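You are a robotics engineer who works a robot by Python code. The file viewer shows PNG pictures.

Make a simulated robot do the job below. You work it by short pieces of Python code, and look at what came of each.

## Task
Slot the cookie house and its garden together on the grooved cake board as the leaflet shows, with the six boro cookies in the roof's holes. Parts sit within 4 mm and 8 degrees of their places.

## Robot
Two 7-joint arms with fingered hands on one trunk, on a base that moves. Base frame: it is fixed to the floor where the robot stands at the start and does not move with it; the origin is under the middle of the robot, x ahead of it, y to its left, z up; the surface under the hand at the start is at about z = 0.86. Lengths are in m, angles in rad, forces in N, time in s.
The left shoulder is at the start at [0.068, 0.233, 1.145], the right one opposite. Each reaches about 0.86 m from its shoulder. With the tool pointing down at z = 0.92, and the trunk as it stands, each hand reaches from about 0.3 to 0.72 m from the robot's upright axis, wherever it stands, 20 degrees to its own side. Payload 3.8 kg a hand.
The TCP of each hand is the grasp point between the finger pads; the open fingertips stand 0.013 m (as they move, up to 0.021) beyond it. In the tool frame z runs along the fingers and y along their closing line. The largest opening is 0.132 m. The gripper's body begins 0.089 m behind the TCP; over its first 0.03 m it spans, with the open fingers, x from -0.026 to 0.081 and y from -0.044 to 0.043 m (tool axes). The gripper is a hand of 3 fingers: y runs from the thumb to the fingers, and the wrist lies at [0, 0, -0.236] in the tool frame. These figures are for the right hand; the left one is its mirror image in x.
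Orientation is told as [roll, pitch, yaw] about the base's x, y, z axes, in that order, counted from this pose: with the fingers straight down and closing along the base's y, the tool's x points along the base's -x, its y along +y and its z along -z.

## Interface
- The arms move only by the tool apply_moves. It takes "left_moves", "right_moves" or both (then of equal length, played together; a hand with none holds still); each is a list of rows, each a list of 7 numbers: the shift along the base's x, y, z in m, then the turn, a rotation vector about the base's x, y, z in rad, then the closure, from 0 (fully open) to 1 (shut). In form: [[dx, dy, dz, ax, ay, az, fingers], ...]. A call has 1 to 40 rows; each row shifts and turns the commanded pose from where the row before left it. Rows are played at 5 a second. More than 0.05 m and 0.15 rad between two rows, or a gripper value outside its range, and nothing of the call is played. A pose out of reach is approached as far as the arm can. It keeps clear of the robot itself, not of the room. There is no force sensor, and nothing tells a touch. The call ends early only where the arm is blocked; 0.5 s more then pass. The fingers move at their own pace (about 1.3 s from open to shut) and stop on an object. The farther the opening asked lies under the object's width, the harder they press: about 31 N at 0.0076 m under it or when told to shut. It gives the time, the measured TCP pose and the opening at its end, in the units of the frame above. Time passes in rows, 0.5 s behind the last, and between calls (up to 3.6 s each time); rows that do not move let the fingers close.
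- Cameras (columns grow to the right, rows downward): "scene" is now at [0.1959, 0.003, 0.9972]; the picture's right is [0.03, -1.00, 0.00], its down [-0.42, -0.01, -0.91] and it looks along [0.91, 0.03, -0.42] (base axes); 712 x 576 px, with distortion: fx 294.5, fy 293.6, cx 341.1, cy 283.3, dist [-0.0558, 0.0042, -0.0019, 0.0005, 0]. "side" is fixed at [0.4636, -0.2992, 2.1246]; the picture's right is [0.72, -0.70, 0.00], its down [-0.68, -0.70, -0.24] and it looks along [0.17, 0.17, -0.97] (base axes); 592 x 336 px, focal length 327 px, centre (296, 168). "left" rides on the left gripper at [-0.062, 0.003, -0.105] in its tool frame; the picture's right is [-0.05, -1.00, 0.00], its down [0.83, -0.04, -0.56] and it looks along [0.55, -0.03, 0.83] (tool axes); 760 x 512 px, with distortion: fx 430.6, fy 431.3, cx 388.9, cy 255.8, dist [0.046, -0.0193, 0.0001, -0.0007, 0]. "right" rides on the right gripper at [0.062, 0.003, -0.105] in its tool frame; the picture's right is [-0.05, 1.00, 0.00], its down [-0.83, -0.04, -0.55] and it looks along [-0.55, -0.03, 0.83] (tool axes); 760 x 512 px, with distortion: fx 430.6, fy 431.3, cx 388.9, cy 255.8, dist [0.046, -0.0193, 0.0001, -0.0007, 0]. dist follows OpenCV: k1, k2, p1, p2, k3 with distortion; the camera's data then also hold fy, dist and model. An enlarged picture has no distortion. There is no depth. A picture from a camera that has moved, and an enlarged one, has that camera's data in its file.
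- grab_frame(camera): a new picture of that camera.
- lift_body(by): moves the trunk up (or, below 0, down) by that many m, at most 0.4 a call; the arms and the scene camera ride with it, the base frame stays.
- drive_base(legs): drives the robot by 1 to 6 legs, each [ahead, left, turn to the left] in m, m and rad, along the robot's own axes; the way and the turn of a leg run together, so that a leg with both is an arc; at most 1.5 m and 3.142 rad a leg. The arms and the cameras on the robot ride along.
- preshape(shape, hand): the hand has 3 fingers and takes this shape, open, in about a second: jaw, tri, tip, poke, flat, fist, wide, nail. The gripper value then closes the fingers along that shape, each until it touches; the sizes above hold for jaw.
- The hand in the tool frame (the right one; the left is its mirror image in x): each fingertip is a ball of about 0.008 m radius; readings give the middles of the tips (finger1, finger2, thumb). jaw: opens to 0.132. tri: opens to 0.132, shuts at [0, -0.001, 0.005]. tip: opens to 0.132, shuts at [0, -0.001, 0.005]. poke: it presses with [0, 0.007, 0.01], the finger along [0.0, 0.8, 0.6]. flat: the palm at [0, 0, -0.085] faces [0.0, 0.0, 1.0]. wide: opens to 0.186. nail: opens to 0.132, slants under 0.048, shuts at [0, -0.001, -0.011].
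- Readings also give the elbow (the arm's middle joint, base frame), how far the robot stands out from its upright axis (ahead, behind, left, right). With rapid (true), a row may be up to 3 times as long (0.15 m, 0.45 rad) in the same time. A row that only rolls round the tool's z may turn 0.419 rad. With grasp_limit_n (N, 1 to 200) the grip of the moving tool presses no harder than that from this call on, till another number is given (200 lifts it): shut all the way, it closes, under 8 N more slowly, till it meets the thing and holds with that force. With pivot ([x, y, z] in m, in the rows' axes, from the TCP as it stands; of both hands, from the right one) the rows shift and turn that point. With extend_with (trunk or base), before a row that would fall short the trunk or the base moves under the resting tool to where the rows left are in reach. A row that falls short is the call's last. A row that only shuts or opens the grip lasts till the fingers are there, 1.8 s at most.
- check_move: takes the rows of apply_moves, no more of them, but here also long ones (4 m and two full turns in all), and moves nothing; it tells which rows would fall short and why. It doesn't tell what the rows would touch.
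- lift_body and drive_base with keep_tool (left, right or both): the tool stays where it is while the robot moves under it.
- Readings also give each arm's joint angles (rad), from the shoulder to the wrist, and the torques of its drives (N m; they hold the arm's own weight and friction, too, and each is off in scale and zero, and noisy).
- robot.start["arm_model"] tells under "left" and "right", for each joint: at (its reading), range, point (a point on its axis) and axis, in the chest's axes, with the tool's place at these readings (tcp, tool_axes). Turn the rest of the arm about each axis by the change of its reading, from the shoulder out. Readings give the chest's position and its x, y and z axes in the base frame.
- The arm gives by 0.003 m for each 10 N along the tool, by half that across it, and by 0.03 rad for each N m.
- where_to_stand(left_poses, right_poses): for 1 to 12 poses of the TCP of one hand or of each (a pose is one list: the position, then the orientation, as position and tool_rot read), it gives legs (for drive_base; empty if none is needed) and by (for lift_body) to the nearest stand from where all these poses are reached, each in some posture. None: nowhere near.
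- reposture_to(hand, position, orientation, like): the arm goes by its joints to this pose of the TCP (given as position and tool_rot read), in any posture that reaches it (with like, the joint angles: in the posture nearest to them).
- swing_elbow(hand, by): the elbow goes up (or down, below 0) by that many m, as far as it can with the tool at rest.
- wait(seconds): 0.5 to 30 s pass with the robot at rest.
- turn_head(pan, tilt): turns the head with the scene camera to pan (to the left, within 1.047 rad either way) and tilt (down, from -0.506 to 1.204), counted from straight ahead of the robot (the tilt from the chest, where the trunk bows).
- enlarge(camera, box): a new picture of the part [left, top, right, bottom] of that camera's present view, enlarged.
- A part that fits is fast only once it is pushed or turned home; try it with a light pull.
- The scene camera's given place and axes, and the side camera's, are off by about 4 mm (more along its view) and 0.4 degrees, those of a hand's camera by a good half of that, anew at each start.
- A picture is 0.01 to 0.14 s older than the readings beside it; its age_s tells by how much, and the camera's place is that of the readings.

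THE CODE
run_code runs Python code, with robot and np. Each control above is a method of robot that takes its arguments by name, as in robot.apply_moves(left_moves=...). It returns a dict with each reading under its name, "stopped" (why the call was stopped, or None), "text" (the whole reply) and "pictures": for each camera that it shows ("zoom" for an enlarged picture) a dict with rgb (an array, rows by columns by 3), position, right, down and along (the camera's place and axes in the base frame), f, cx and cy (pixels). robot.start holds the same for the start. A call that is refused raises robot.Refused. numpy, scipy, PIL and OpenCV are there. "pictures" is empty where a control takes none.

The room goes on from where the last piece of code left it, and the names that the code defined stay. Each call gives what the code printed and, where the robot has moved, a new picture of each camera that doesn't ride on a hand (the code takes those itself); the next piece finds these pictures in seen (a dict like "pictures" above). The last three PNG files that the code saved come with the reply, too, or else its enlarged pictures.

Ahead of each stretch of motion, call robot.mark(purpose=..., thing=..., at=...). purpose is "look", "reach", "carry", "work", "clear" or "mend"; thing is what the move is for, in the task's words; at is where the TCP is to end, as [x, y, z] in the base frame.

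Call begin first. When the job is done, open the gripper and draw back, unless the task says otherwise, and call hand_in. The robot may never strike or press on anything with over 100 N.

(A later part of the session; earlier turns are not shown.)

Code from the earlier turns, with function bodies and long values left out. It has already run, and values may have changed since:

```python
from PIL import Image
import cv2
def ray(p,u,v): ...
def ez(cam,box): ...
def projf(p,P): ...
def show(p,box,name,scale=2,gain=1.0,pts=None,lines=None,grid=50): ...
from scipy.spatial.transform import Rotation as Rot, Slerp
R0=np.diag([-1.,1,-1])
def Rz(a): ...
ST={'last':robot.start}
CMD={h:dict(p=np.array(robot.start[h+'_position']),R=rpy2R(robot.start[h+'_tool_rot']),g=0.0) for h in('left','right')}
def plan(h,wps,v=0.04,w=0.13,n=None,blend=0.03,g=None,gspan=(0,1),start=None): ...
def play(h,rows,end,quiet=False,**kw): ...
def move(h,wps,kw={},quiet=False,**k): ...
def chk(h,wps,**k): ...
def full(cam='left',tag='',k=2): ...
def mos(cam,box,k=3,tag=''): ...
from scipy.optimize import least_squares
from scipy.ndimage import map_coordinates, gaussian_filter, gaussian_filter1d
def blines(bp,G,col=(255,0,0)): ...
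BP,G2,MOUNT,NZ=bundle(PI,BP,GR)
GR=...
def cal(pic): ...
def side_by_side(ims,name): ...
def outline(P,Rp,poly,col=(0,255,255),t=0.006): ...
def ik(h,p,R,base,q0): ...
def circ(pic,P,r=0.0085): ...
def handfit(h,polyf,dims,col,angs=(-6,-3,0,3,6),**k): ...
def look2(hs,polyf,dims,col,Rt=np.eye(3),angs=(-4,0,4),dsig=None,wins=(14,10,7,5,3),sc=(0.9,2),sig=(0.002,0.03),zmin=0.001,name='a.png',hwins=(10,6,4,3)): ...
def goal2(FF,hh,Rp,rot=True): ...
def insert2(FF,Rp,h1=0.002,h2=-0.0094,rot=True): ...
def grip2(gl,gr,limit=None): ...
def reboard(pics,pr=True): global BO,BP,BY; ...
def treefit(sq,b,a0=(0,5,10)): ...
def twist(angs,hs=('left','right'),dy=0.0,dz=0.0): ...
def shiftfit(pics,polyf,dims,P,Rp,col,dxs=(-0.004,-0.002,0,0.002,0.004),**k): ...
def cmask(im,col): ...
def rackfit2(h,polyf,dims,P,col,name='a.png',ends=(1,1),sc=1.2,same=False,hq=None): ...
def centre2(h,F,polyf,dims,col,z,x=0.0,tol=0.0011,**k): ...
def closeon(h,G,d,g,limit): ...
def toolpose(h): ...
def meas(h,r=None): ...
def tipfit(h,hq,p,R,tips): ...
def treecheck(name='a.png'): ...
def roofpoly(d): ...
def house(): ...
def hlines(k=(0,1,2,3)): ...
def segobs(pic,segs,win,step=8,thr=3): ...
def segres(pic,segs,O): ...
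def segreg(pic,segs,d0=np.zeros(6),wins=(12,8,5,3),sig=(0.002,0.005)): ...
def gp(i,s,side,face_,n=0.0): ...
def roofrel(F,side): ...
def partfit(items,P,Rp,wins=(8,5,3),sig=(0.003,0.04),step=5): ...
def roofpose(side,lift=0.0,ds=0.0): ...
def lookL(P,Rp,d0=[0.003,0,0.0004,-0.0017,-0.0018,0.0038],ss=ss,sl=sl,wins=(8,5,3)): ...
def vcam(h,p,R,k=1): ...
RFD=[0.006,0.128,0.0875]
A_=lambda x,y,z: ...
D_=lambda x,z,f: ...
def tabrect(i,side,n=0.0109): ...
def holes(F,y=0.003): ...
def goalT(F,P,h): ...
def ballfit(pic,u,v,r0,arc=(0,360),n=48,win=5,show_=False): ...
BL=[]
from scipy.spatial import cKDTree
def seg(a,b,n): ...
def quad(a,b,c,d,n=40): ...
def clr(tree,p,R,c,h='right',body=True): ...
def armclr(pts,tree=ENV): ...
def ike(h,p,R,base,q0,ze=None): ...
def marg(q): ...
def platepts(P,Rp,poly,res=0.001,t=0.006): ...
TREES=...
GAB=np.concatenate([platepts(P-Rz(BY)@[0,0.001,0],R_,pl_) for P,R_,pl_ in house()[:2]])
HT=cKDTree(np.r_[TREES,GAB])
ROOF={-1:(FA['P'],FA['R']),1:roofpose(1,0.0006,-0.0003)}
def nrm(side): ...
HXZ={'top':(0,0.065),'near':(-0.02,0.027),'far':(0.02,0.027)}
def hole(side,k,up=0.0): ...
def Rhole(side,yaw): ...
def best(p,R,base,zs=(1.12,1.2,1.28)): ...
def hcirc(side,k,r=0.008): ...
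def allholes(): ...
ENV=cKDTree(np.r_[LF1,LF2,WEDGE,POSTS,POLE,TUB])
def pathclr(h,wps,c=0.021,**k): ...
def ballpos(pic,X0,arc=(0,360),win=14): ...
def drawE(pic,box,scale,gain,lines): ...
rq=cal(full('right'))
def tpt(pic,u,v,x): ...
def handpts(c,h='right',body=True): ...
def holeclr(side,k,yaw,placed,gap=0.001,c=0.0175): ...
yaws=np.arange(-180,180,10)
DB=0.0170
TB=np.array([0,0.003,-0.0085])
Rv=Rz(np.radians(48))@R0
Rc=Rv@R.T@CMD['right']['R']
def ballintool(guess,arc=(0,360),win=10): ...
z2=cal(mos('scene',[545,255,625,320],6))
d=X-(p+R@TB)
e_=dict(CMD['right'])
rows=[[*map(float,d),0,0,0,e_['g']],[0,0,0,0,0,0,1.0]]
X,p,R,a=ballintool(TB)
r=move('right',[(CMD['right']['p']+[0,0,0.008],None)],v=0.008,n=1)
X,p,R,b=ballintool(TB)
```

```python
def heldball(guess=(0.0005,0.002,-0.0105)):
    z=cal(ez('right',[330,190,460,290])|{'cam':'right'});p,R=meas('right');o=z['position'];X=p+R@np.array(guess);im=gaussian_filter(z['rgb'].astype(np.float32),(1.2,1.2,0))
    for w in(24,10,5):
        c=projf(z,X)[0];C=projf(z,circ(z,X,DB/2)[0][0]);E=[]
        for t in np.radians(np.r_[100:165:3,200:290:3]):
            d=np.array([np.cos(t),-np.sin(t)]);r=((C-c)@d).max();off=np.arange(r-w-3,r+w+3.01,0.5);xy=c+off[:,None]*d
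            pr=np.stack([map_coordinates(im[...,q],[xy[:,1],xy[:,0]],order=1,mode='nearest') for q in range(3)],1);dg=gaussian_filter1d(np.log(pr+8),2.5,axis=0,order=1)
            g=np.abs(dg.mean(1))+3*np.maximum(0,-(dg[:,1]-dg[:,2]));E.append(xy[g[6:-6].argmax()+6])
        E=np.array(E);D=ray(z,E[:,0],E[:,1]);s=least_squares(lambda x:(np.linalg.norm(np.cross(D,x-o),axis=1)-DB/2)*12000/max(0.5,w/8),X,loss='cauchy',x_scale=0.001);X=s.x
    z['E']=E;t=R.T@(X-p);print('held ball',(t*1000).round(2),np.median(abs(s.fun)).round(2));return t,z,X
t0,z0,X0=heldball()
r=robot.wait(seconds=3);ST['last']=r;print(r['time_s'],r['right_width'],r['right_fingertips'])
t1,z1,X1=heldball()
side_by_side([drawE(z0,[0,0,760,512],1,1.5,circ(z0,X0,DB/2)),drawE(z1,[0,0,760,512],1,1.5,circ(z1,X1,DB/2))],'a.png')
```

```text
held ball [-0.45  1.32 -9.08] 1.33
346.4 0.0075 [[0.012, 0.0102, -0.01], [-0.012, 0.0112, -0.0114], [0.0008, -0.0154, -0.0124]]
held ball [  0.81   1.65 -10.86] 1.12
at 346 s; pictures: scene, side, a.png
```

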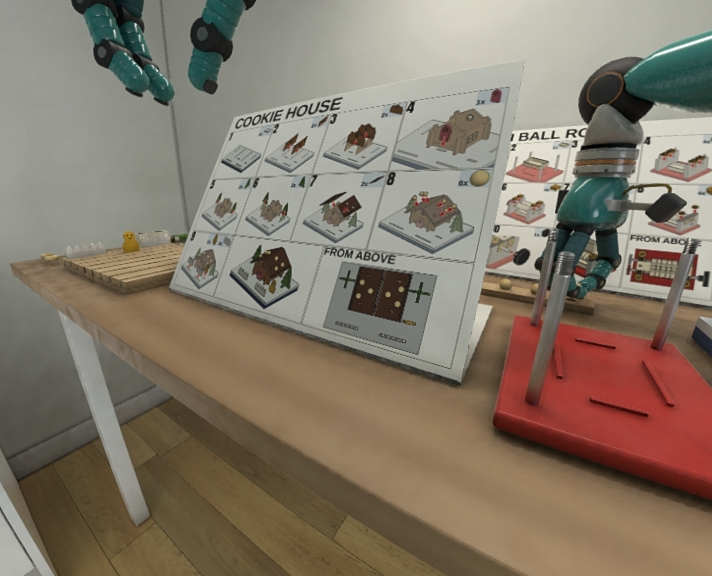

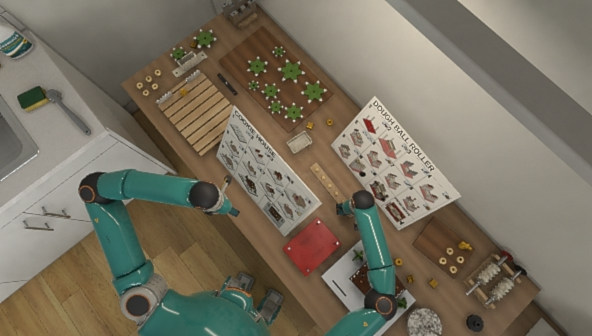

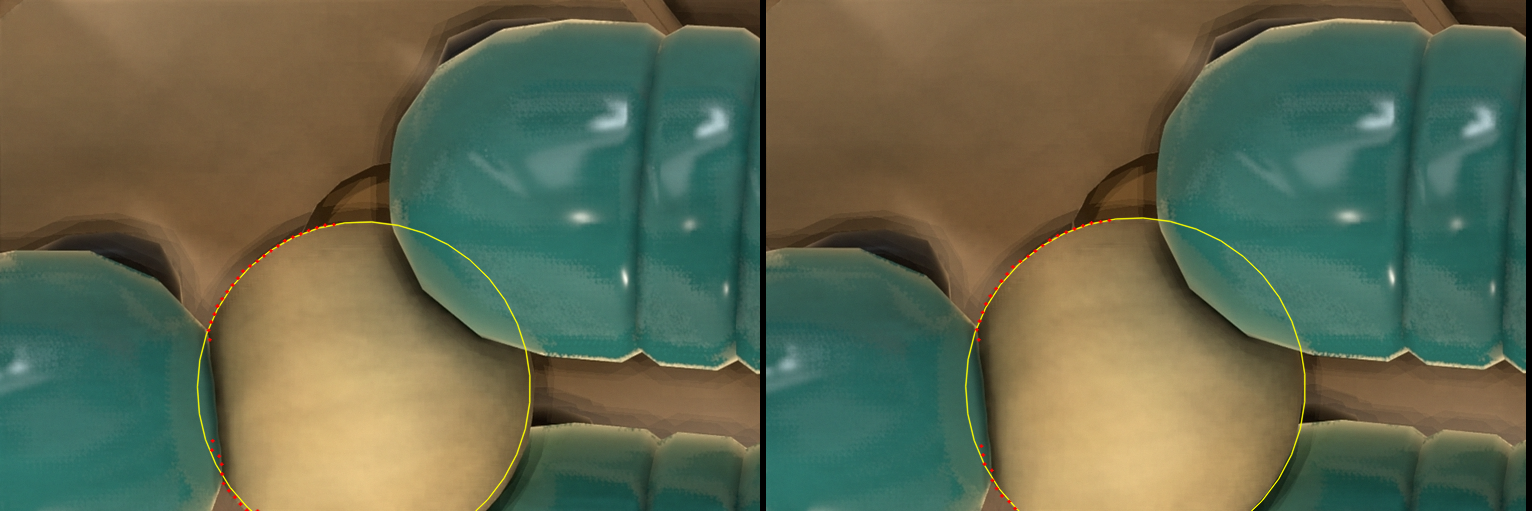

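```python
def heldball(guess=(0.0005,0.002,-0.0105)):
    z=cal(ez('right',[310,205,470,313])|{'cam':'right'});p,R=meas('right');o=z['position'];X=p+R@np.array(guess);im=gaussian_filter(z['rgb'].astype(np.float32),(1.2,1.2,0))
    for w in(24,10,5):
        c=projf(z,X)[0];C=projf(z,circ(z,X,DB/2)[0][0]);E=[]
        for t in np.radians(np.r_[95:152:3,218:292:3,-10:6:3]):
            d=np.array([np.cos(t),-np.sin(t)]);r=((C-c)@d).max();off=np.arange(r-w-3,r+w+3.01,0.5);xy=c+off[:,None]*d
            pr=np.stack([map_coordinates(im[...,q],[xy[:,1],xy[:,0]],order=1,mode='nearest') for q in range(3)],1);dg=gaussian_filter1d(np.log(pr+8),2.5,axis=0,order=1)
            g=np.abs(dg.mean(1))+3*np.maximum(0,-(dg[:,1]-dg[:,2]));E.append(xy[g[6:-6].argmax()+6])
        E=np.array(E);D=ray(z,E[:,0],E[:,1]);s=least_squares(lambda x:(np.linalg.norm(np.cross(D,x-o),axis=1)-DB/2)*12000/max(0.5,w/8),X,loss='cauchy',x_scale=0.001);X=s.x
    z['E']=E;t=R.T@(X-p);print('held ball',(t*1000).round(2),np.median(abs(s.fun)).round(2),projf(z,X)[0].round(1));return t,z,X
t0,z0,X0=heldball()
r=robot.wait(seconds=3);ST['last']=r;print(r['time_s'],r['right_width'])
t1,z1,X1=heldball()
side_by_side([drawE(z0,[0,0,760,512],1,1.5,circ(z0,X0,DB/2)),drawE(z1,[0,0,760,512],1,1.5,circ(z1,X1,DB/2))],'a.png')
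```

```text
held ball [  0.58   1.56 -10.55] 0.5 [391.8 287.5]
349.4 0.008
held ball [  0.59   1.49 -10.69] 0.51 [390.5 289.1]
at 349 s; pictures: scene, side, a.png
```

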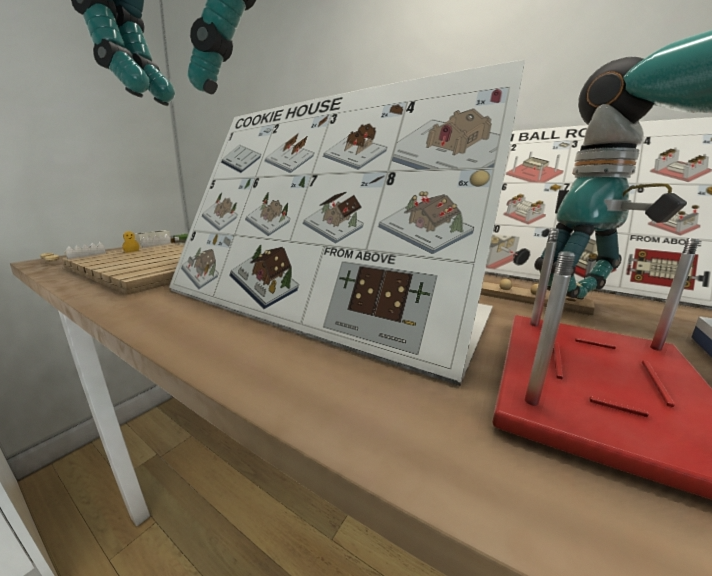

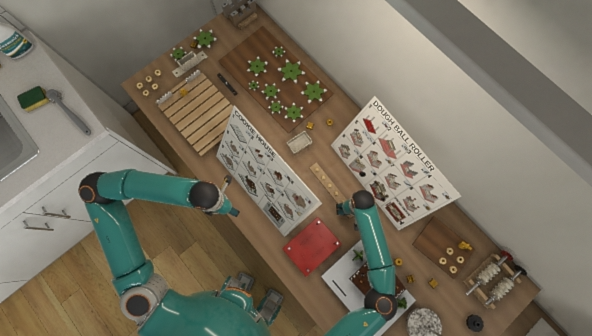

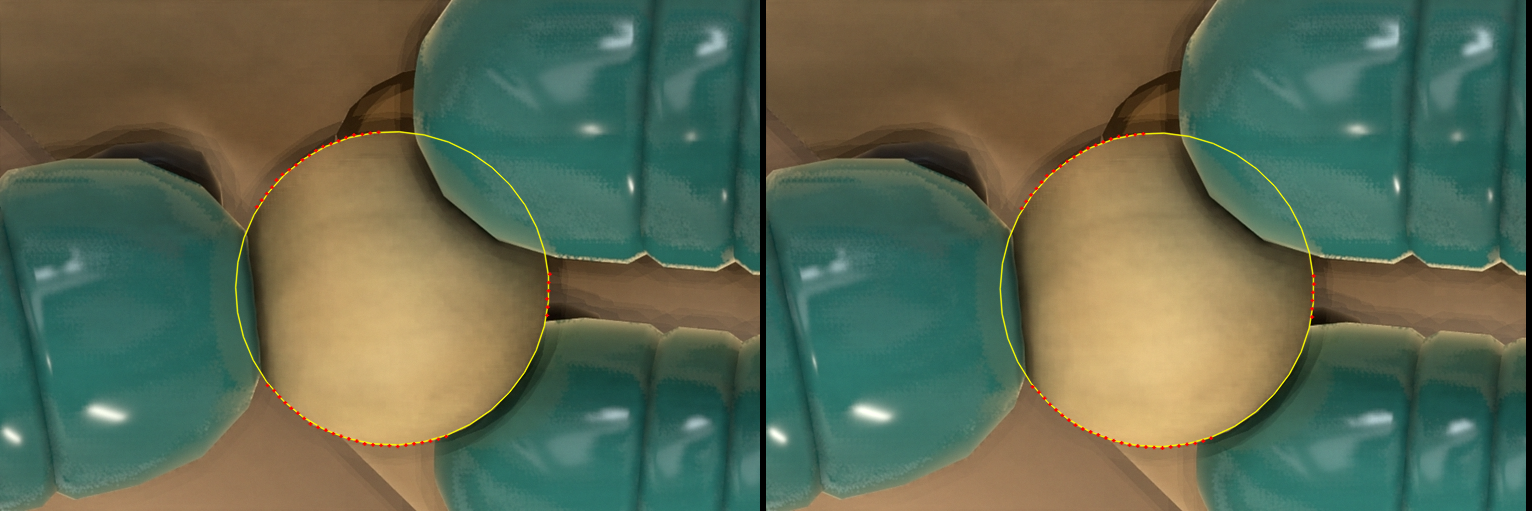

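```python
def mkhouse():
    global HALL
    HALL=cKDTree(np.r_[TREES,GAB,platepts(*ROOF[1],roofpoly(RFD),0.002),platepts(*ROOF[-1],roofpoly(RFD),0.002)])
mkhouse();PLACED=[];LEFT=[0,1,2,3,4]
def pathclr(h,wps,c=0.017,**k):
    rows,end=plan(h,wps,**k);p,R=CMD[h]['p'].copy(),CMD[h]['R'].copy();o=[];oh=[];q=np.array(ST['last'][h+'_joint angles']);base=ST['last']['robot x, y, heading'];oa=[];m=[]
    bl=[hole(s,k_,0.003) for s,k_ in PLACED]+[BL[i] for i in LEFT];BT=cKDTree(np.array(bl)) if bl else None
    for r_ in rows:
        for half in(0,1):
            p=p+np.array(r_[:3])/2;R=Rot.from_rotvec(np.array(r_[3:6])/2).as_matrix()@R;o.append(clr(ENV,p,R,c,h));oh.append(min(clr(HALL,p,R,c,h),clr(BT,p,R,c,h)-0.0085 if BT else 1))
        q,e,er,pts=ik(h,p,R,base,q);oa.append(armclr(pts));m.append(marg(q))
    print(len(rows),'rows; hand clr %.3f arm clr %.3f margin %.2f'%(min(o),min(oa),min(m)),q.round(2),pts[3].round(3));print('  house/balls',(np.array(oh[1::2])*1000).round().astype(int))
def holepose(side,k,yaw,tb,up,us=0.0025):
    R=Rhole(side,np.radians(yaw));return hole(side,k,up)+ROOF[side][1][:,2]*us-R@tb,R
tb=t1;ph,Rh=holepose(-1,'far',55,tb,0.0085+0.013);Nn=nrm(-1);p0=CMD['right']['p']
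wr=[(p0+[0,0,0.06],None),((0.70,-0.46,1.02),None),(ph+Nn*0.035+[0.01,0.02,0.03],Rh),(ph+Nn*0.02,None),(ph,None)]
pathclr('right',wr,v=0.03,w=0.1,blend=0.02);_=chk('right',wr,v=0.03,w=0.1,blend=0.02)
```

```text
18 rows; hand clr 0.035 arm clr 0.047 margin 0.25 [ 1.32  2.02 -1.28  1.7   2.53 -1.12 -2.42] [ 0.316 -0.83   1.234]
  house/balls [ 11  25  51  77 104  91  83  80  75  67  48  37  38  49  50  29  20  13]
18 every row is in reach
right fingertips at the last pose, as now bent (base frame): [[0.589, -0.65, 0.963], [0.604, -0.635, 0.974], [0.616, -0.656, 0.961]]
at 349 s; pictures: scene, side
```

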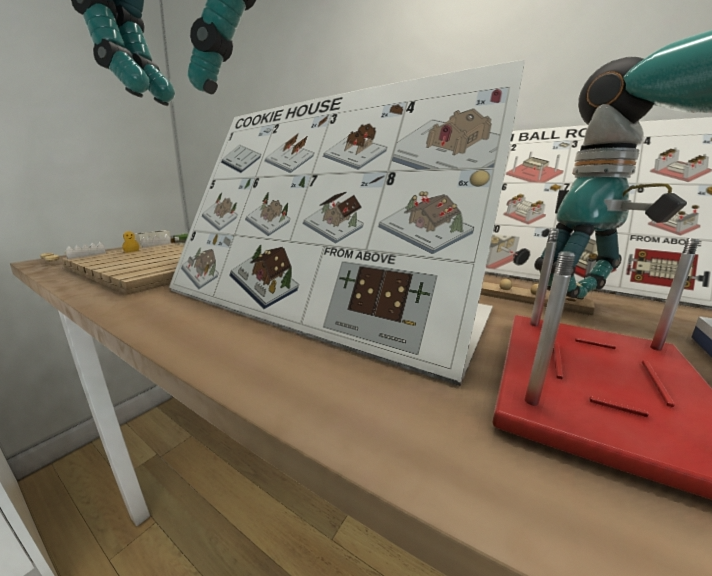

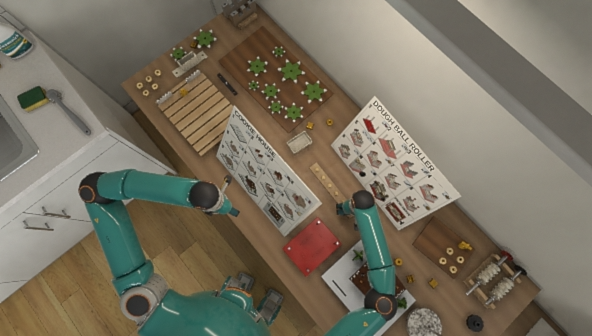

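```python
robot.mark(purpose='carry',thing='boro cookie',at=holepose(-1,'far',55,tb,0.009)[0].tolist())
r=move('right',wr,v=0.03,w=0.1,blend=0.02)
tb,z1,X1=heldball()
rq=cal(full('right'))
show(rq,[0,0,1488,1005],'a.png',0.9,1.4,lines=allholes()+outline(*ROOF[-1],roofpoly(RFD))[:1]+blines(BP,GR)+circ(rq,X1),grid=100)
```

```text
t 353.3 stopped None base [0.0745, -0.3369, 0.301]
right [ 0.6046 -0.6401  0.9573] [0.37, -0.463, 0.82] w 0.0081 err mm [0.1 0.8 1.6] rot [-0.002  0.009  0.003] elbow [0.3186, -0.831, 1.2327] q [1.326, 2.028, -1.272, 1.712, 2.529, -1.129, -2.403]
held ball [  0.87   1.62 -10.71] 0.48 [392.3 284.9]
at 353 s; pictures: scene, side, a.png
```

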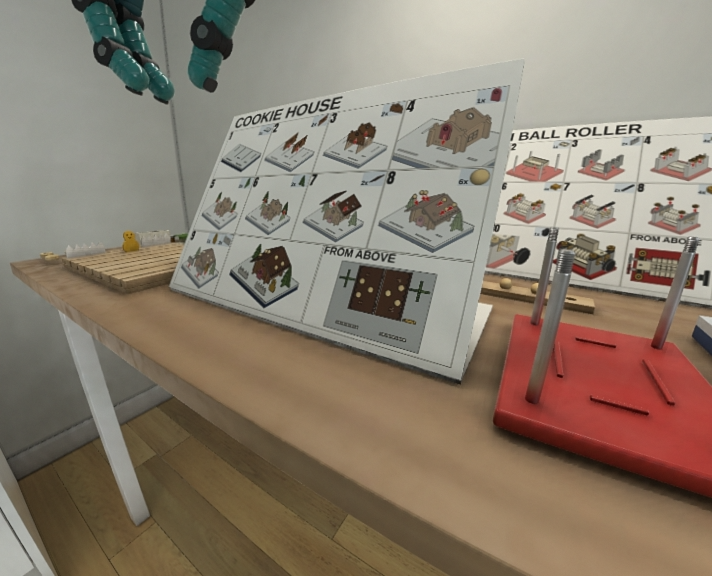

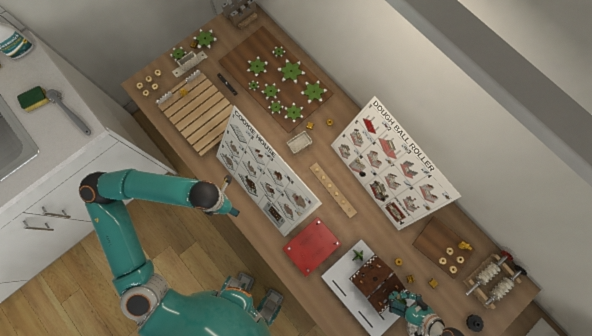

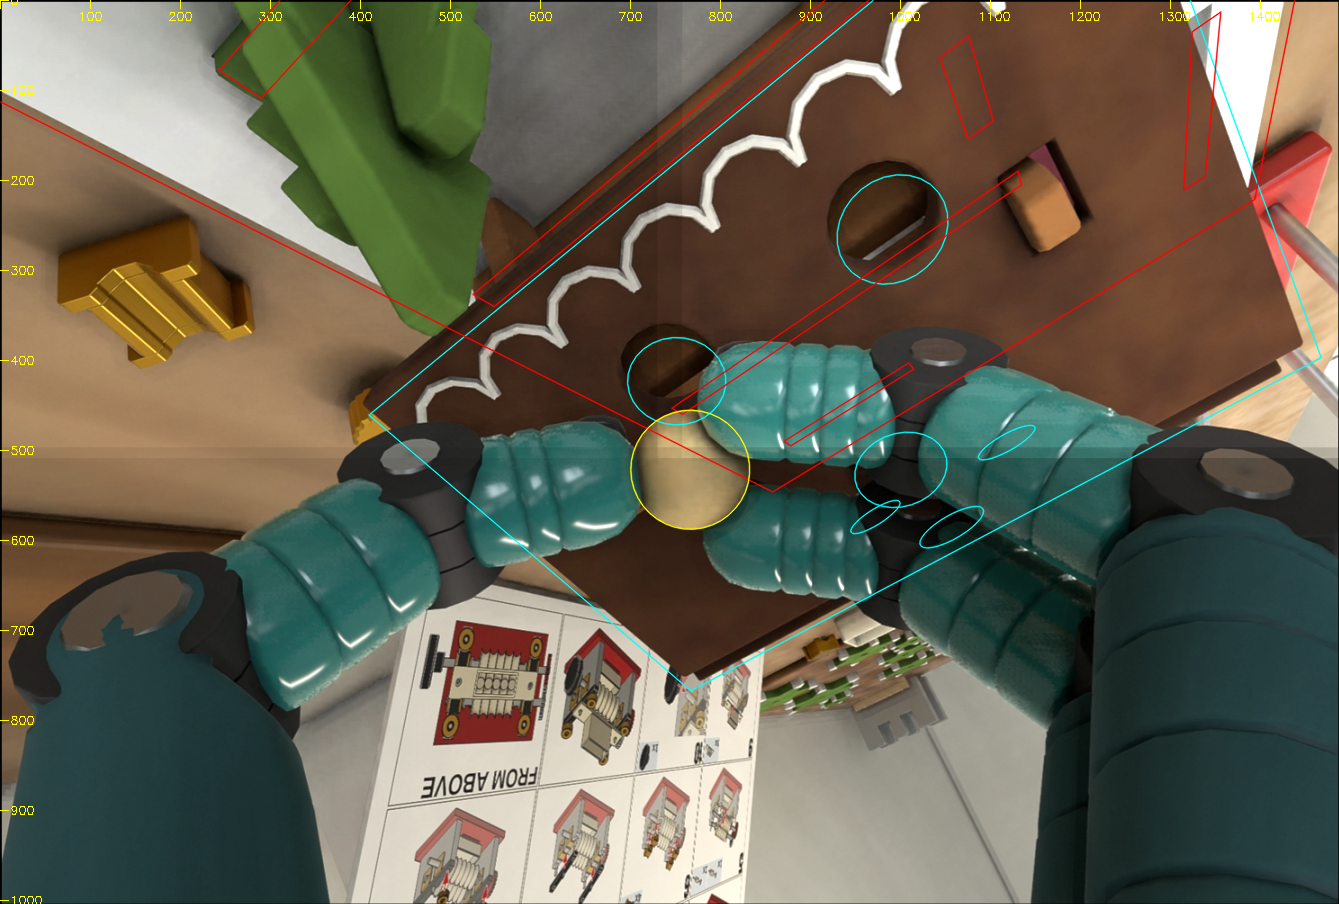

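```python
RD=[0.006,0.1279,0.0877]
def roofsegs(side,o_part,skip=()):
    """top-face edges and hole rims in the roof's frame"""
    P,R_=ROOF[side];y=0.003*np.sign(R_[2,1]);S=[];L,H=RD[1]/2,RD[2];c=0.0002
    for (a,b,n) in(((-L,0),(L,0),(0,-1)),((L,0),(L,H),(1,0)),((L,H),(-L,H),(0,1)),((-L,H),(-L,0),(-1,0))):
        facing=(o_part[0]-a[0])*n[0]+(o_part[2]-a[1])*n[1]>0;yy=(-y if facing else y)*(1-c/0.003)
        a,b=np.array(a)-np.array(n)*c,np.array(b)-np.array(n)*c
        for t0,t1 in((0.03,0.35),(0.35,0.65),(0.65,0.97)):
            u,v=a+(b-a)*t0,a+(b-a)*t1;S.append([(u[0],yy,u[1]),(v[0],yy,v[1])])
    for k,(x,z) in HXZ.items():
        if (side,k) in PLACED or k in skip: continue
        T=np.linspace(0,2*np.pi,17)
        for t0,t1 in zip(T[:-1],T[1:]): S.append([(x+.00808*np.cos(t0),y,z+.00808*np.sin(t0)),(x+.00808*np.cos(t1),y,z+.00808*np.sin(t1))])
    return S
def seeroof(side,rq,Xb,P=None,Rp=None,wins=(22,14,8,5,3),name='a.png'):
    P=ROOF[side][0] if P is None else P;Rp=ROOF[side][1] if Rp is None else Rp
    S=roofsegs(side,Rp.T@(rq['position']-P));cb=projf(rq,Xb)[0];rb=DB/2*rq['f']/np.linalg.norm(Xb-rq['position'])
    S_=np.repeat((0.003,0.012),3);x=np.zeros(6);C=P+Rp@[0,0,0.044]
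    W=lambda x:[C+x[:3]+(P+np.array(s)@Rp.T-C)@Rot.from_rotvec(x[3:]).as_matrix().T for s in S]
    im=gaussian_filter(rq['rgb'].astype(np.float32),(0.7,0.7,0));teal=(im[...,1]>im[...,0]*1.05)&(im[...,2]>im[...,0]*1.0)&(im[...,1]>im[...,2]*0.85)&(im[...,1]>im[...,0]+6)
    grey=(im.max(2)-im.min(2)<10)&(im.max(2)<62);occ=cv2.morphologyEx((teal|grey).astype(np.uint8),cv2.MORPH_CLOSE,np.ones((25,25)));occ=cv2.morphologyEx(occ,cv2.MORPH_OPEN,np.ones((21,21)));cv2.circle(occ,(int(cb[0]),int(cb[1])),int(rb),1,-1);occ=cv2.dilate(occ,np.ones((11,11)))
    for w in wins:
        O=segobs(rq,W(x),w,8,thr=1.5);O=O[occ[O[:,2].round().astype(int),O[:,1].round().astype(int)]==0]
        s=least_squares(lambda y:np.r_[segres(rq,W(y*S_),O)/max(0.6,w/6),y],x/S_,loss='cauchy');x=s.x*S_
    res=segres(rq,W(x),O);Q=Rot.from_rotvec(x[3:]).as_matrix();F=dict(P=C+x[:3]+Q@(P-C),R=Q@Rp)
    print('roof fit',(x*1000).round(1),'sd',(np.sqrt(np.diag(np.linalg.inv(s.jac.T@s.jac)))*S_*1000).round(1),len(O),'inl',int((abs(res)<1).sum()),np.median(abs(res)).round(2))
    im_=show(rq,[0,0,1488,1005],None,0.8,1.4,lines=[(w_,(0,255,255)) for w_ in W(x)]+circ(rq,Xb),grid=0)
    for o,r_ in zip(O,res): cv2.circle(im_,(int(o[1]*0.8),int(o[2]*0.8)),1,(0,255,0) if abs(r_)<1 else (255,0,0),-1)
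    Image.fromarray(im_).save(name);return F
def balloff(F,side,k,Xb):
    sg=np.sign(F['R'][2,1]);t=F['R'].T@(Xb-F['P'])-[HXZ[k][0],0.003*sg,HXZ[k][1]];t[1]*=sg;print('ball from hole (X, above, up-slope) mm',(t*1000).round(2));return t
F=seeroof(-1,rq,X1);t=balloff(F,-1,'far',X1)
```

```text
roof fit [ -0.   -1.8  -1.4  20.8 -17.1 -29.7] sd [0.  0.  0.  2.1 1.1 0.9] 206 inl 126 0.63
ball from hole (X, above, up-slope) mm [ 1.28 20.16  6.81]
at 353 s; pictures: a.png
```

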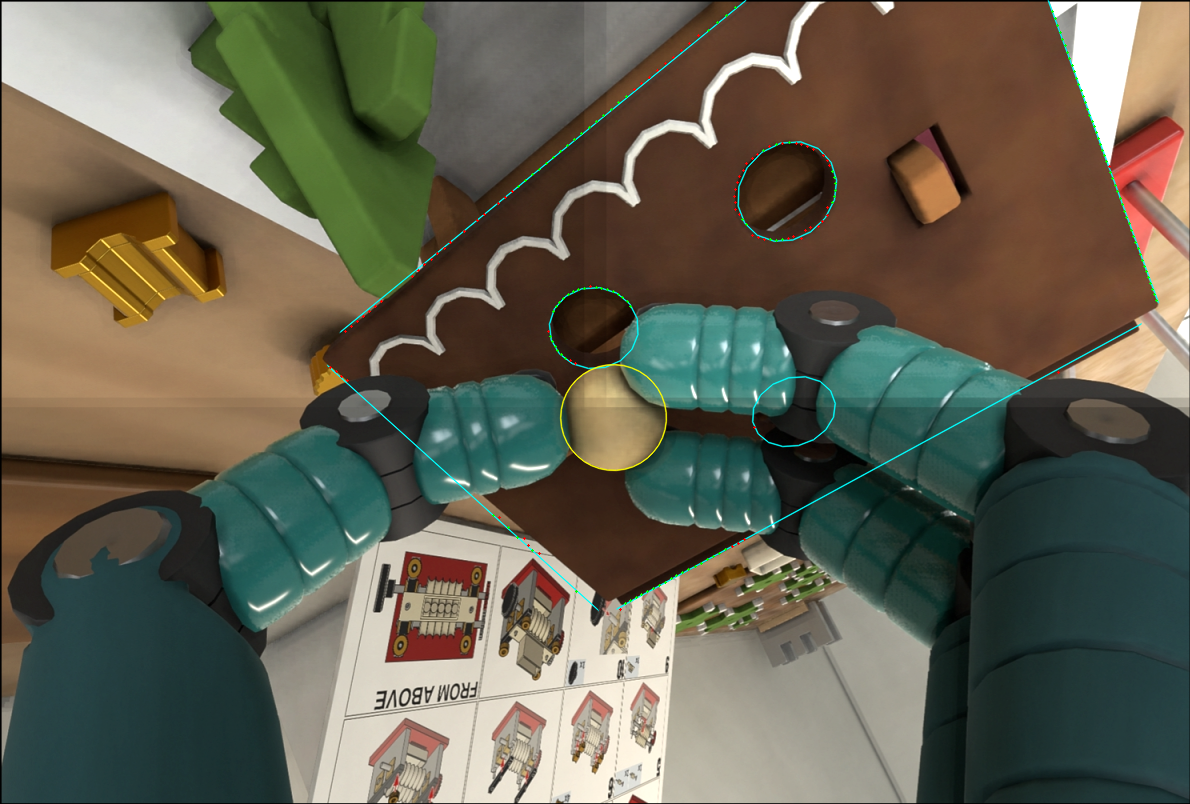

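```python
def seeroof(side,rq,Xb,P=None,Rp=None,wins=(22,14,8,5,3,3),name='a.png'):
    P=ROOF[side][0] if P is None else P;Rp=ROOF[side][1] if Rp is None else Rp
    S=roofsegs(side,Rp.T@(rq['position']-P));cb=projf(rq,Xb)[0];rb=DB/2*rq['f']/np.linalg.norm(Xb-rq['position'])
    x=np.zeros(6);C=P+Rp@[0,0,0.044]
    W=lambda x:[C+x[:3]+(P+np.array(s)@Rp.T-C)@Rot.from_rotvec(x[3:]).as_matrix().T for s in S]
    im=gaussian_filter(rq['rgb'].astype(np.float32),(0.7,0.7,0));teal=(im[...,1]>im[...,0]*1.05)&(im[...,2]>im[...,0]*1.0)&(im[...,1]>im[...,2]*0.85)&(im[...,1]>im[...,0]+6)
    grey=(im.max(2)-im.min(2)<10)&(im.max(2)<62);occ=cv2.morphologyEx((teal|grey).astype(np.uint8),cv2.MORPH_CLOSE,np.ones((25,25)));occ=cv2.morphologyEx(occ,cv2.MORPH_OPEN,np.ones((21,21)));cv2.circle(occ,(int(cb[0]),int(cb[1])),int(rb),1,-1);occ=cv2.dilate(occ,np.ones((11,11)))
    for i,w in enumerate(wins):
        S_=np.repeat((0.003,0.0006 if w>7 else 0.006),3)
        O=segobs(rq,W(x),w,8,thr=1.2);O=O[occ[O[:,2].round().astype(int),O[:,1].round().astype(int)]==0]
        if w>4: O=O[~np.isin(O[:,0],(6,7,8))]
        s=least_squares(lambda y:np.r_[segres(rq,W(y*S_),O)/max(0.8,w/6),y],x/S_,loss='cauchy');x=s.x*S_
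    res=segres(rq,W(x),O);Q=Rot.from_rotvec(x[3:]).as_matrix();F=dict(P=C+x[:3]+Q@(P-C),R=Q@Rp)
    print('roof fit',(x*1000).round(1),'sd',(np.sqrt(np.diag(np.linalg.inv(s.jac.T@s.jac)))*S_*1000).round(1),len(O),'inl',int((abs(res)<1).sum()),np.median(abs(res)).round(2))
    im_=show(rq,[0,0,1488,1005],None,0.8,1.4,lines=[(w_,(0,255,255)) for w_ in W(x)]+circ(rq,Xb),grid=0)
    for o,r_ in zip(O,res): cv2.circle(im_,(int(o[1]*0.8),int(o[2]*0.8)),1,(0,255,0) if abs(r_)<1 else (255,0,0),-1)
    Image.fromarray(im_).save(name);return F
F=seeroof(-1,rq,X1);t=balloff(F,-1,'far',X1)
```

```text
roof fit [  0.1  -1.   -2.5 -10.5  -0.2  -3.6] sd [0.  0.  0.  1.1 0.5 0.7] 225 inl 185 0.26
ball from hole (X, above, up-slope) mm [ 0.4  21.7   5.71]
at 353 s; pictures: a.png
```

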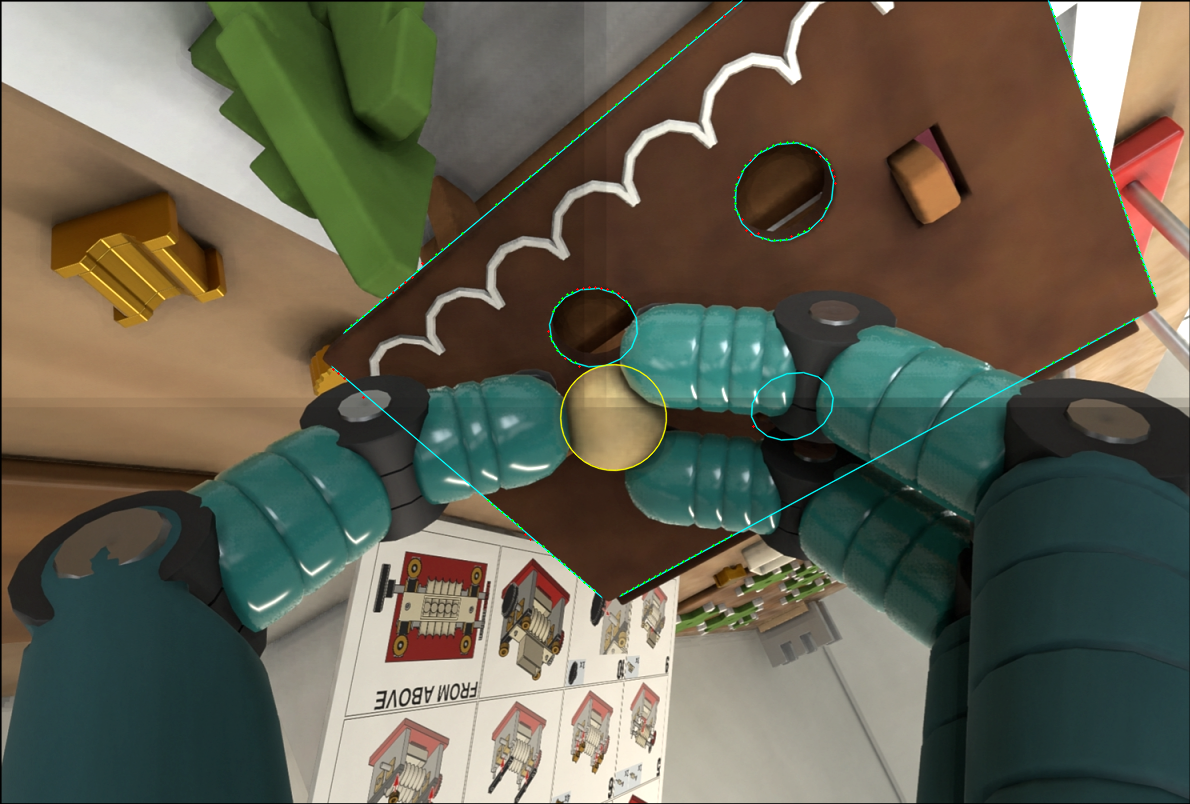

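```python
def todrop(F,side,t,want=(0,0.0088,0.0023)):
    sg=np.sign(F['R'][2,1]);dd=(np.array(want)-t)*[1,sg,1];d=F['R']@dd;d1=F['R']@(dd*[1,0.35,1])
    return move('right',[(CMD['right']['p']+d1,None),(CMD['right']['p']+d,None)],v=0.006,blend=0.002)
r=todrop(F,-1,t)
tb,z1,X1=heldball();rq=cal(full('right'));F=seeroof(-1,rq,X1);t=balloff(F,-1,'far',X1)
```

```text
t 354.8 stopped None base [0.0745, -0.3369, 0.301]
right [ 0.605  -0.6376  0.9439] [0.371, -0.462, 0.82] w 0.0081 err mm [ 0.7 -0.9  0.8] rot [-0.002  0.01   0.003] elbow [0.3236, -0.8294, 1.2299] q [1.312, 2.014, -1.286, 1.721, 2.525, -1.094, -2.414]
held ball [  0.9    1.65 -10.76] 0.45 [393.  284.9]
roof fit [-1.  -1.4 -1.  -9.  -0.1 -2.6] sd [0.  0.  0.  1.  0.7 0.9] 193 inl 154 0.18
ball from hole (X, above, up-slope) mm [0.34 8.94 0.84]
at 355 s; pictures: scene, side, a.png
```

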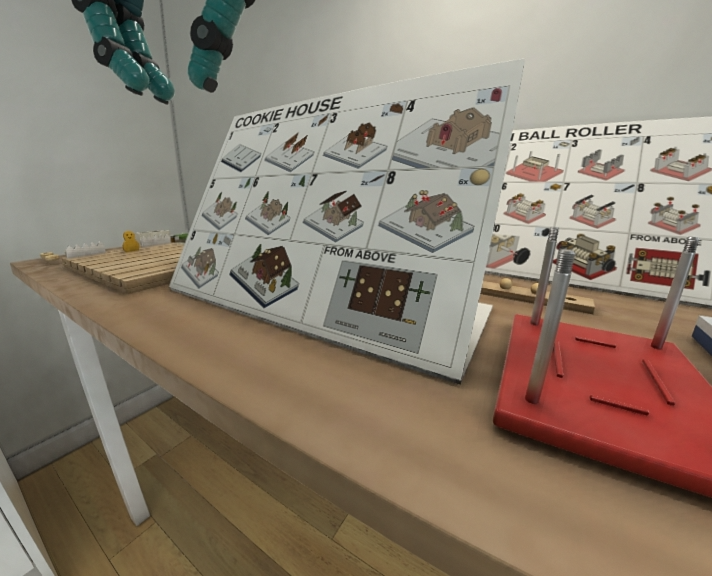

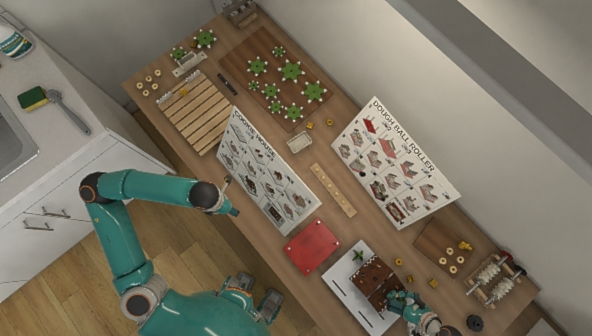

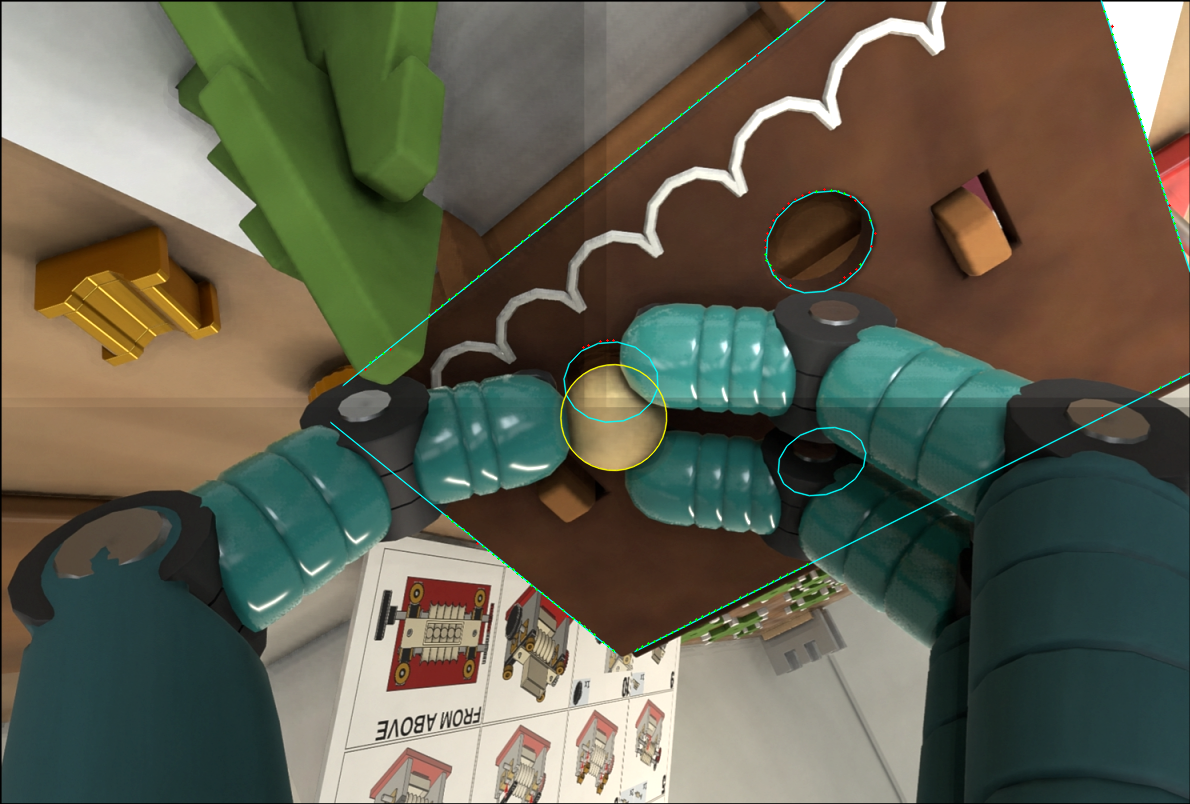

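```python
def letgo(F,t,want=(0,0.0086,0.0021),g=0.86):
    sg=np.sign(F['R'][2,1]);d=F['R']@((np.array(want)-t)*[1,sg,1]);e_=dict(CMD['right']);rows=[]
    if np.linalg.norm(d)>0.0009: rows=[[*map(float,d),0,0,0,1.0],[0,0,0,0,0,0,1.0]];e_['p']=e_['p']+d
    e_['g']=g;return play('right',rows+[[0,0,0,0,0,0,g]],e_)
r=letgo(F,t);print(r['right_fingertips'])
rq=cal(full('right'));p,R=meas('right');Xb,n,e=ballpos(rq,p+R@(tb+[0,0,0.0058]),win=12);print(n,e)
PLACED.append((-1,'far'));F=seeroof(-1,rq,Xb);t=balloff(F,-1,'far',Xb)
```

```text
t 356.4 stopped None base [0.0745, -0.3369, 0.301]
right [ 0.6035 -0.6366  0.9445] [0.371, -0.462, 0.82] w 0.0176 err mm [-0.5 -1.2  1. ] rot [-0.002  0.01   0.003] elbow [0.3214, -0.832, 1.2309] q [1.312, 2.016, -1.283, 1.724, 2.525, -1.094, -2.409]
[[0.0118, 0.0171, -0.0111], [-0.0117, 0.0184, -0.0109], [-0.0006, -0.0182, -0.0124]]
72 0.1593966672045078
roof fit [-0.9 -2.7 -1.  -9.6 -0.5 -2.2] sd [0.  0.  0.  1.  0.6 0.8] 185 inl 152 0.17
ball from hole (X, above, up-slope) mm [-0.05  3.84 -0.15]
at 356 s; pictures: scene, side, a.png
```

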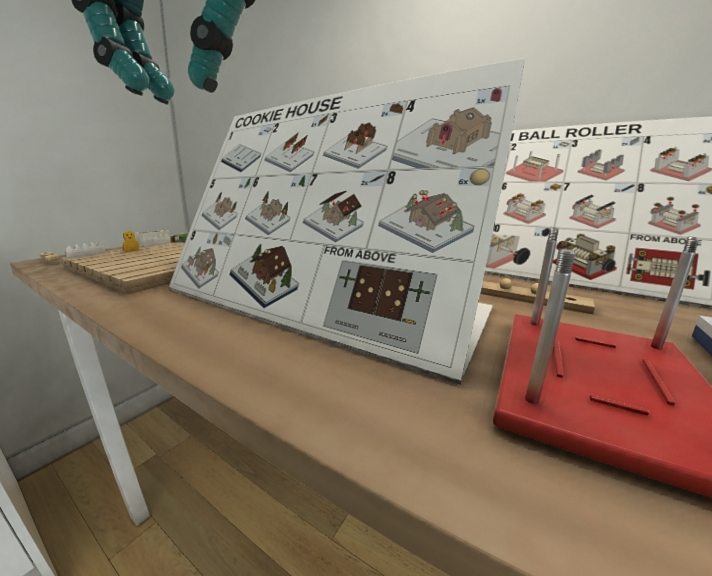

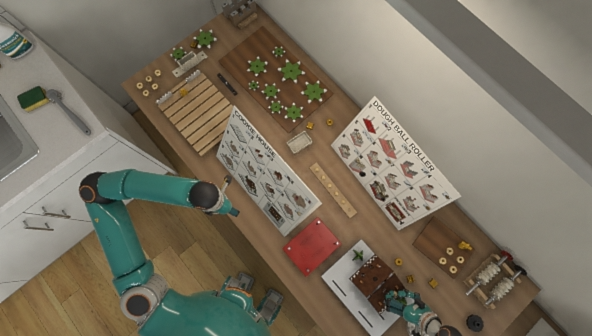

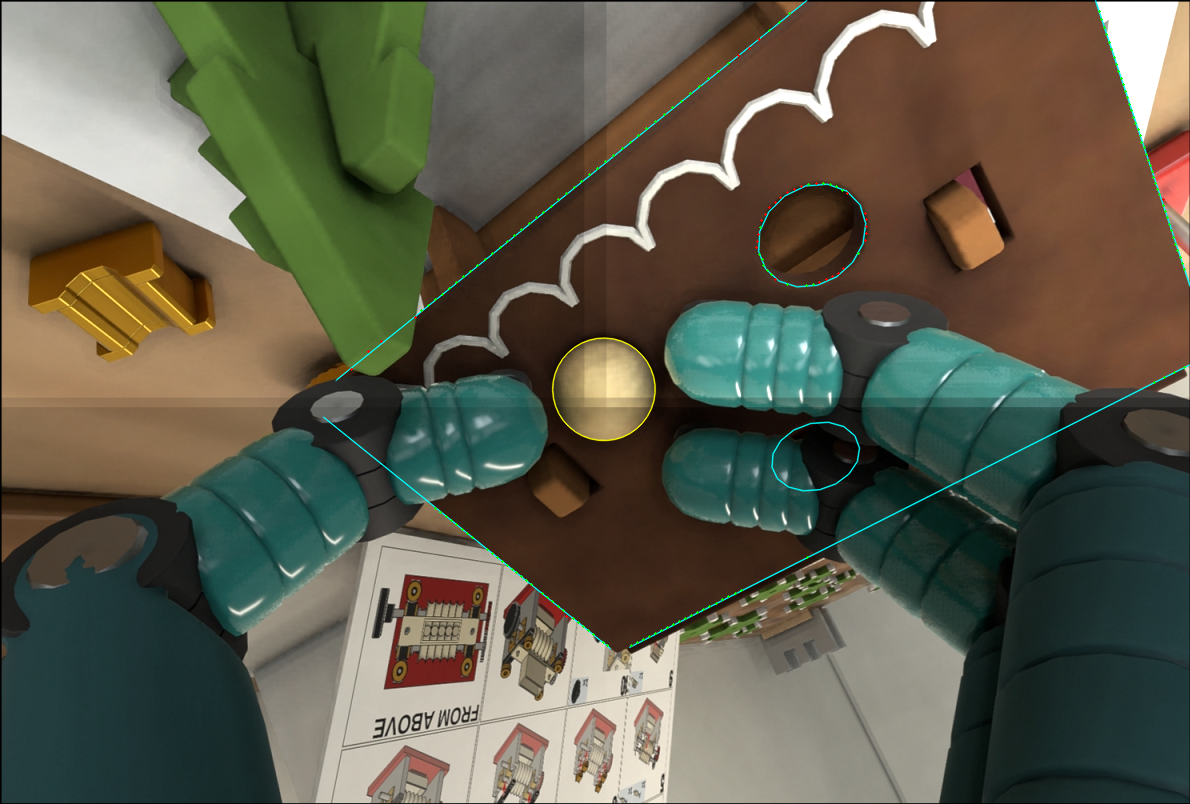

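```python
def holeclr2(side,k,yaw,placed,tb=np.array([0.0008,0.0016,-0.0107])):
    p_,R_=holepose(side,k,yaw,tb,0.0087,0.0021);dh=db=1
    for c in(0.0178,0.0115):
        Hh=handpts(c);Hh[:,1]+=0 if c>0.015 else np.where(Hh[:,1]<0,-0.0035,0);W=Hh[:,:3]@R_.T+p_;dh=min(dh,(HT.query(W)[0]-Hh[:,3]).min())
        for s,kk in placed: db=min(db,(np.linalg.norm(W-hole(s,kk,0.0038),axis=1)-Hh[:,3]-0.0085).min())
    return round(dh*1000,1),round(db*1000,1)
for y in list(range(-45,-15,5))+list(range(-200,-170,5)): print('near',y,holeclr2(-1,'near',y,PLACED))
for y in list(range(-110,-65,5))+list(range(-15,15,5))+list(range(65,100,5)): print('top',y,holeclr2(-1,'top',y,PLACED+[(-1,'near')]))
```

```text
near -45 (np.float64(6.3), np.float64(1.1))
near -40 (np.float64(5.7), np.float64(3.4))
near -35 (np.float64(4.4), np.float64(5.2))
near -30 (np.float64(3.2), np.float64(6.9))
near -25 (np.float64(2.0), np.float64(8.3))
near -20 (np.float64(0.9), np.float64(9.5))
near -200 (np.float64(3.9), np.float64(18.5))
near -195 (np.float64(5.1), np.float64(17.2))
near -190 (np.float64(6.0), np.float64(16.0))
near -185 (np.float64(6.1), np.float64(14.8))
near -180 (np.float64(6.2), np.float64(13.7))
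near -175 (np.float64(5.8), np.float64(12.7))
top -110 (np.float64(3.3), np.float64(1.4))
top -105 (np.float64(2.5), np.float64(3.8))
top -100 (np.float64(2.5), np.float64(6.5))
top -95 (np.float64(2.6), np.float64(9.3))
top -90 (np.float64(4.1), np.float64(11.2))
top -85 (np.float64(6.0), np.float64(12.7))
top -80 (np.float64(7.2), np.float64(14.0))
top -75 (np.float64(5.0), np.float64(15.0))
top -70 (np.float64(3.3), np.float64(12.9))
top -15 (np.float64(17.3), np.float64(-4.3))
top -10 (np.float64(18.6), np.float64(-2.1))
top -5 (np.float64(17.0), np.float64(0.7))
top 0 (np.float64(13.1), np.float64(2.3))
top 5 (np.float64(10.1), np.float64(-0.7))
top 10 (np.float64(8.3), np.float64(-3.3))
top 65 (np.float64(2.8), np.float64(11.3))
top 70 (np.float64(4.1), np.float64(14.4))
top 75 (np.float64(5.9), np.float64(16.5))
top 80 (np.float64(8.3), np.float64(15.5))
top 85 (np.float64(7.0), np.float64(14.3))
top 90 (np.float64(5.0), np.float64(12.7))
top 95 (np.float64(3.2), np.float64(10.8))
at 356 s; pictures: none, as the robot has not moved
```

```python
def toball(i,yaw,side,R=None,via=(0.69,-0.47,1.02),up=0.024,run=True,g=0.82):
    R=Rz(np.radians(yaw))@R0 if R is None else R;pg=BL[i]+BOFF-R@TB;p0=CMD['right']['p'];Rc=CMD['right']['R'];Nn=nrm(side)
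    Rm=Slerp([0,1],Rot.from_matrix([Rc,R]))(0.6).as_matrix()
    w=[(p0+Nn*0.028,None),(p0+Nn*0.04+[0.012,0.012,0.035],None),(via,Rm),(pg-R[:,2]*0.075,R),(pg-R[:,2]*up,None)];k=dict(v=0.032,w=0.14,blend=0.014,g=g,gspan=(0.3,0.7))
    pathclr('right',w,c=0.02,**k);r=chk('right',w,**k)
    if run and r['text'].startswith('every'):
        robot.mark(purpose='reach',thing='boro cookie',at=pg.tolist());return move('right',w,**k)
BOFF=np.array([-0.001,-0.0017,-0.002])
toball(4,-62,-1,run=False)
```

```text
21 rows; hand clr 0.034 arm clr 0.041 margin 0.32 [ 1.77  0.76 -1.23  1.09  1.55 -1.57  0.52] [ 0.532 -0.537  1.128]
  house/balls [ 7 21 46 53 44 37 30 30 32 38 50 64 73 66 70 83 78 63 40 18 12]
21 every row is in reach
right fingertips at the last pose, as now bent (base frame): [[0.725, -0.283, 0.903], [0.736, -0.304, 0.903], [0.7, -0.31, 0.904]]
at 356 s; pictures: scene, side
```

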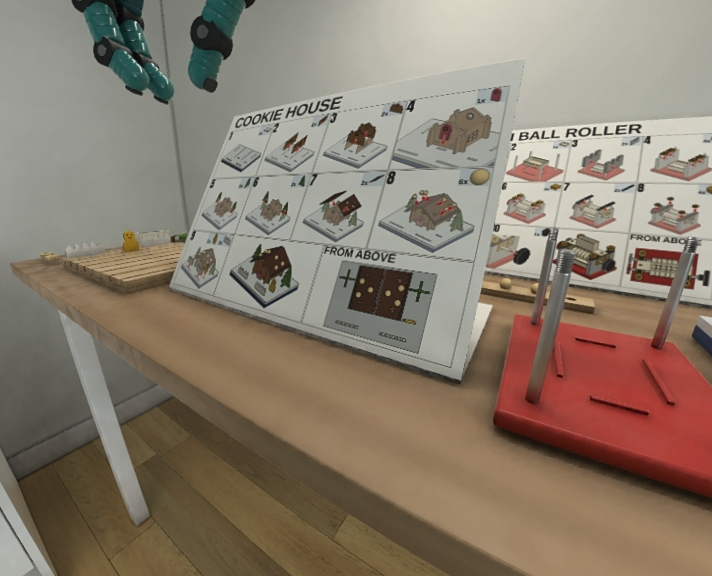

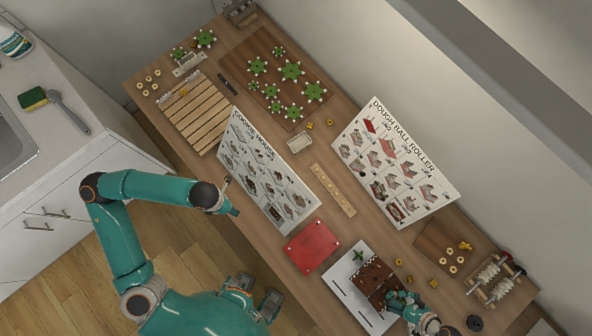

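```python
r=toball(4,-62,-1)
def seeball(guess,win=14):
    rq=cal(mos('right',[240,110,560,340],3));p,R=meas('right');X,n,e=ballpos(rq,p+R@np.array(guess),win=win);t=R.T@(X-p);print('ball in tool',(t*1000).round(1),n,round(e,2),'world',X)
    uv=projf(rq,p+R@[0,0,0.0])[0];im=drawE(rq,[max(0,uv[0]-400),max(0,uv[1]-330),uv[0]+400,uv[1]+230],1.0,1.4,circ(rq,X,DB/2));Image.fromarray(im).save('a.png');return X,p,R
p,R=meas('right');X,p,R=seeball(R.T@(BL[4]+BOFF-p),win=22)
```

```text
21 rows; hand clr 0.034 arm clr 0.041 margin 0.32 [ 1.77  0.76 -1.23  1.09  1.55 -1.57  0.52] [ 0.532 -0.537  1.128]
  house/balls [ 7 21 46 53 44 37 30 30 32 38 50 64 73 66 70 83 78 63 40 18 12]
21 every row is in reach
right fingertips at the last pose, as now bent (base frame): [[0.725, -0.283, 0.903], [0.736, -0.304, 0.903], [0.7, -0.31, 0.904]]
t 361.2 stopped None base [0.0745, -0.3369, 0.301]
right [ 0.7161 -0.3011  0.8912] [0.002, 0.007, -1.085] w 0.0227 err mm [ 0.3 -0.6 -0.2] rot [ 0.007  0.002 -0.003] elbow [0.5333, -0.5413, 1.1372] q [1.808, 0.778, -1.304, 1.108, 1.606, -1.531, 0.532]
ball in tool [ 0.5  4.5 14.6] 72 0.2 world [ 0.7188 -0.2976  0.875 ]
at 361 s; pictures: scene, side, a.png
```

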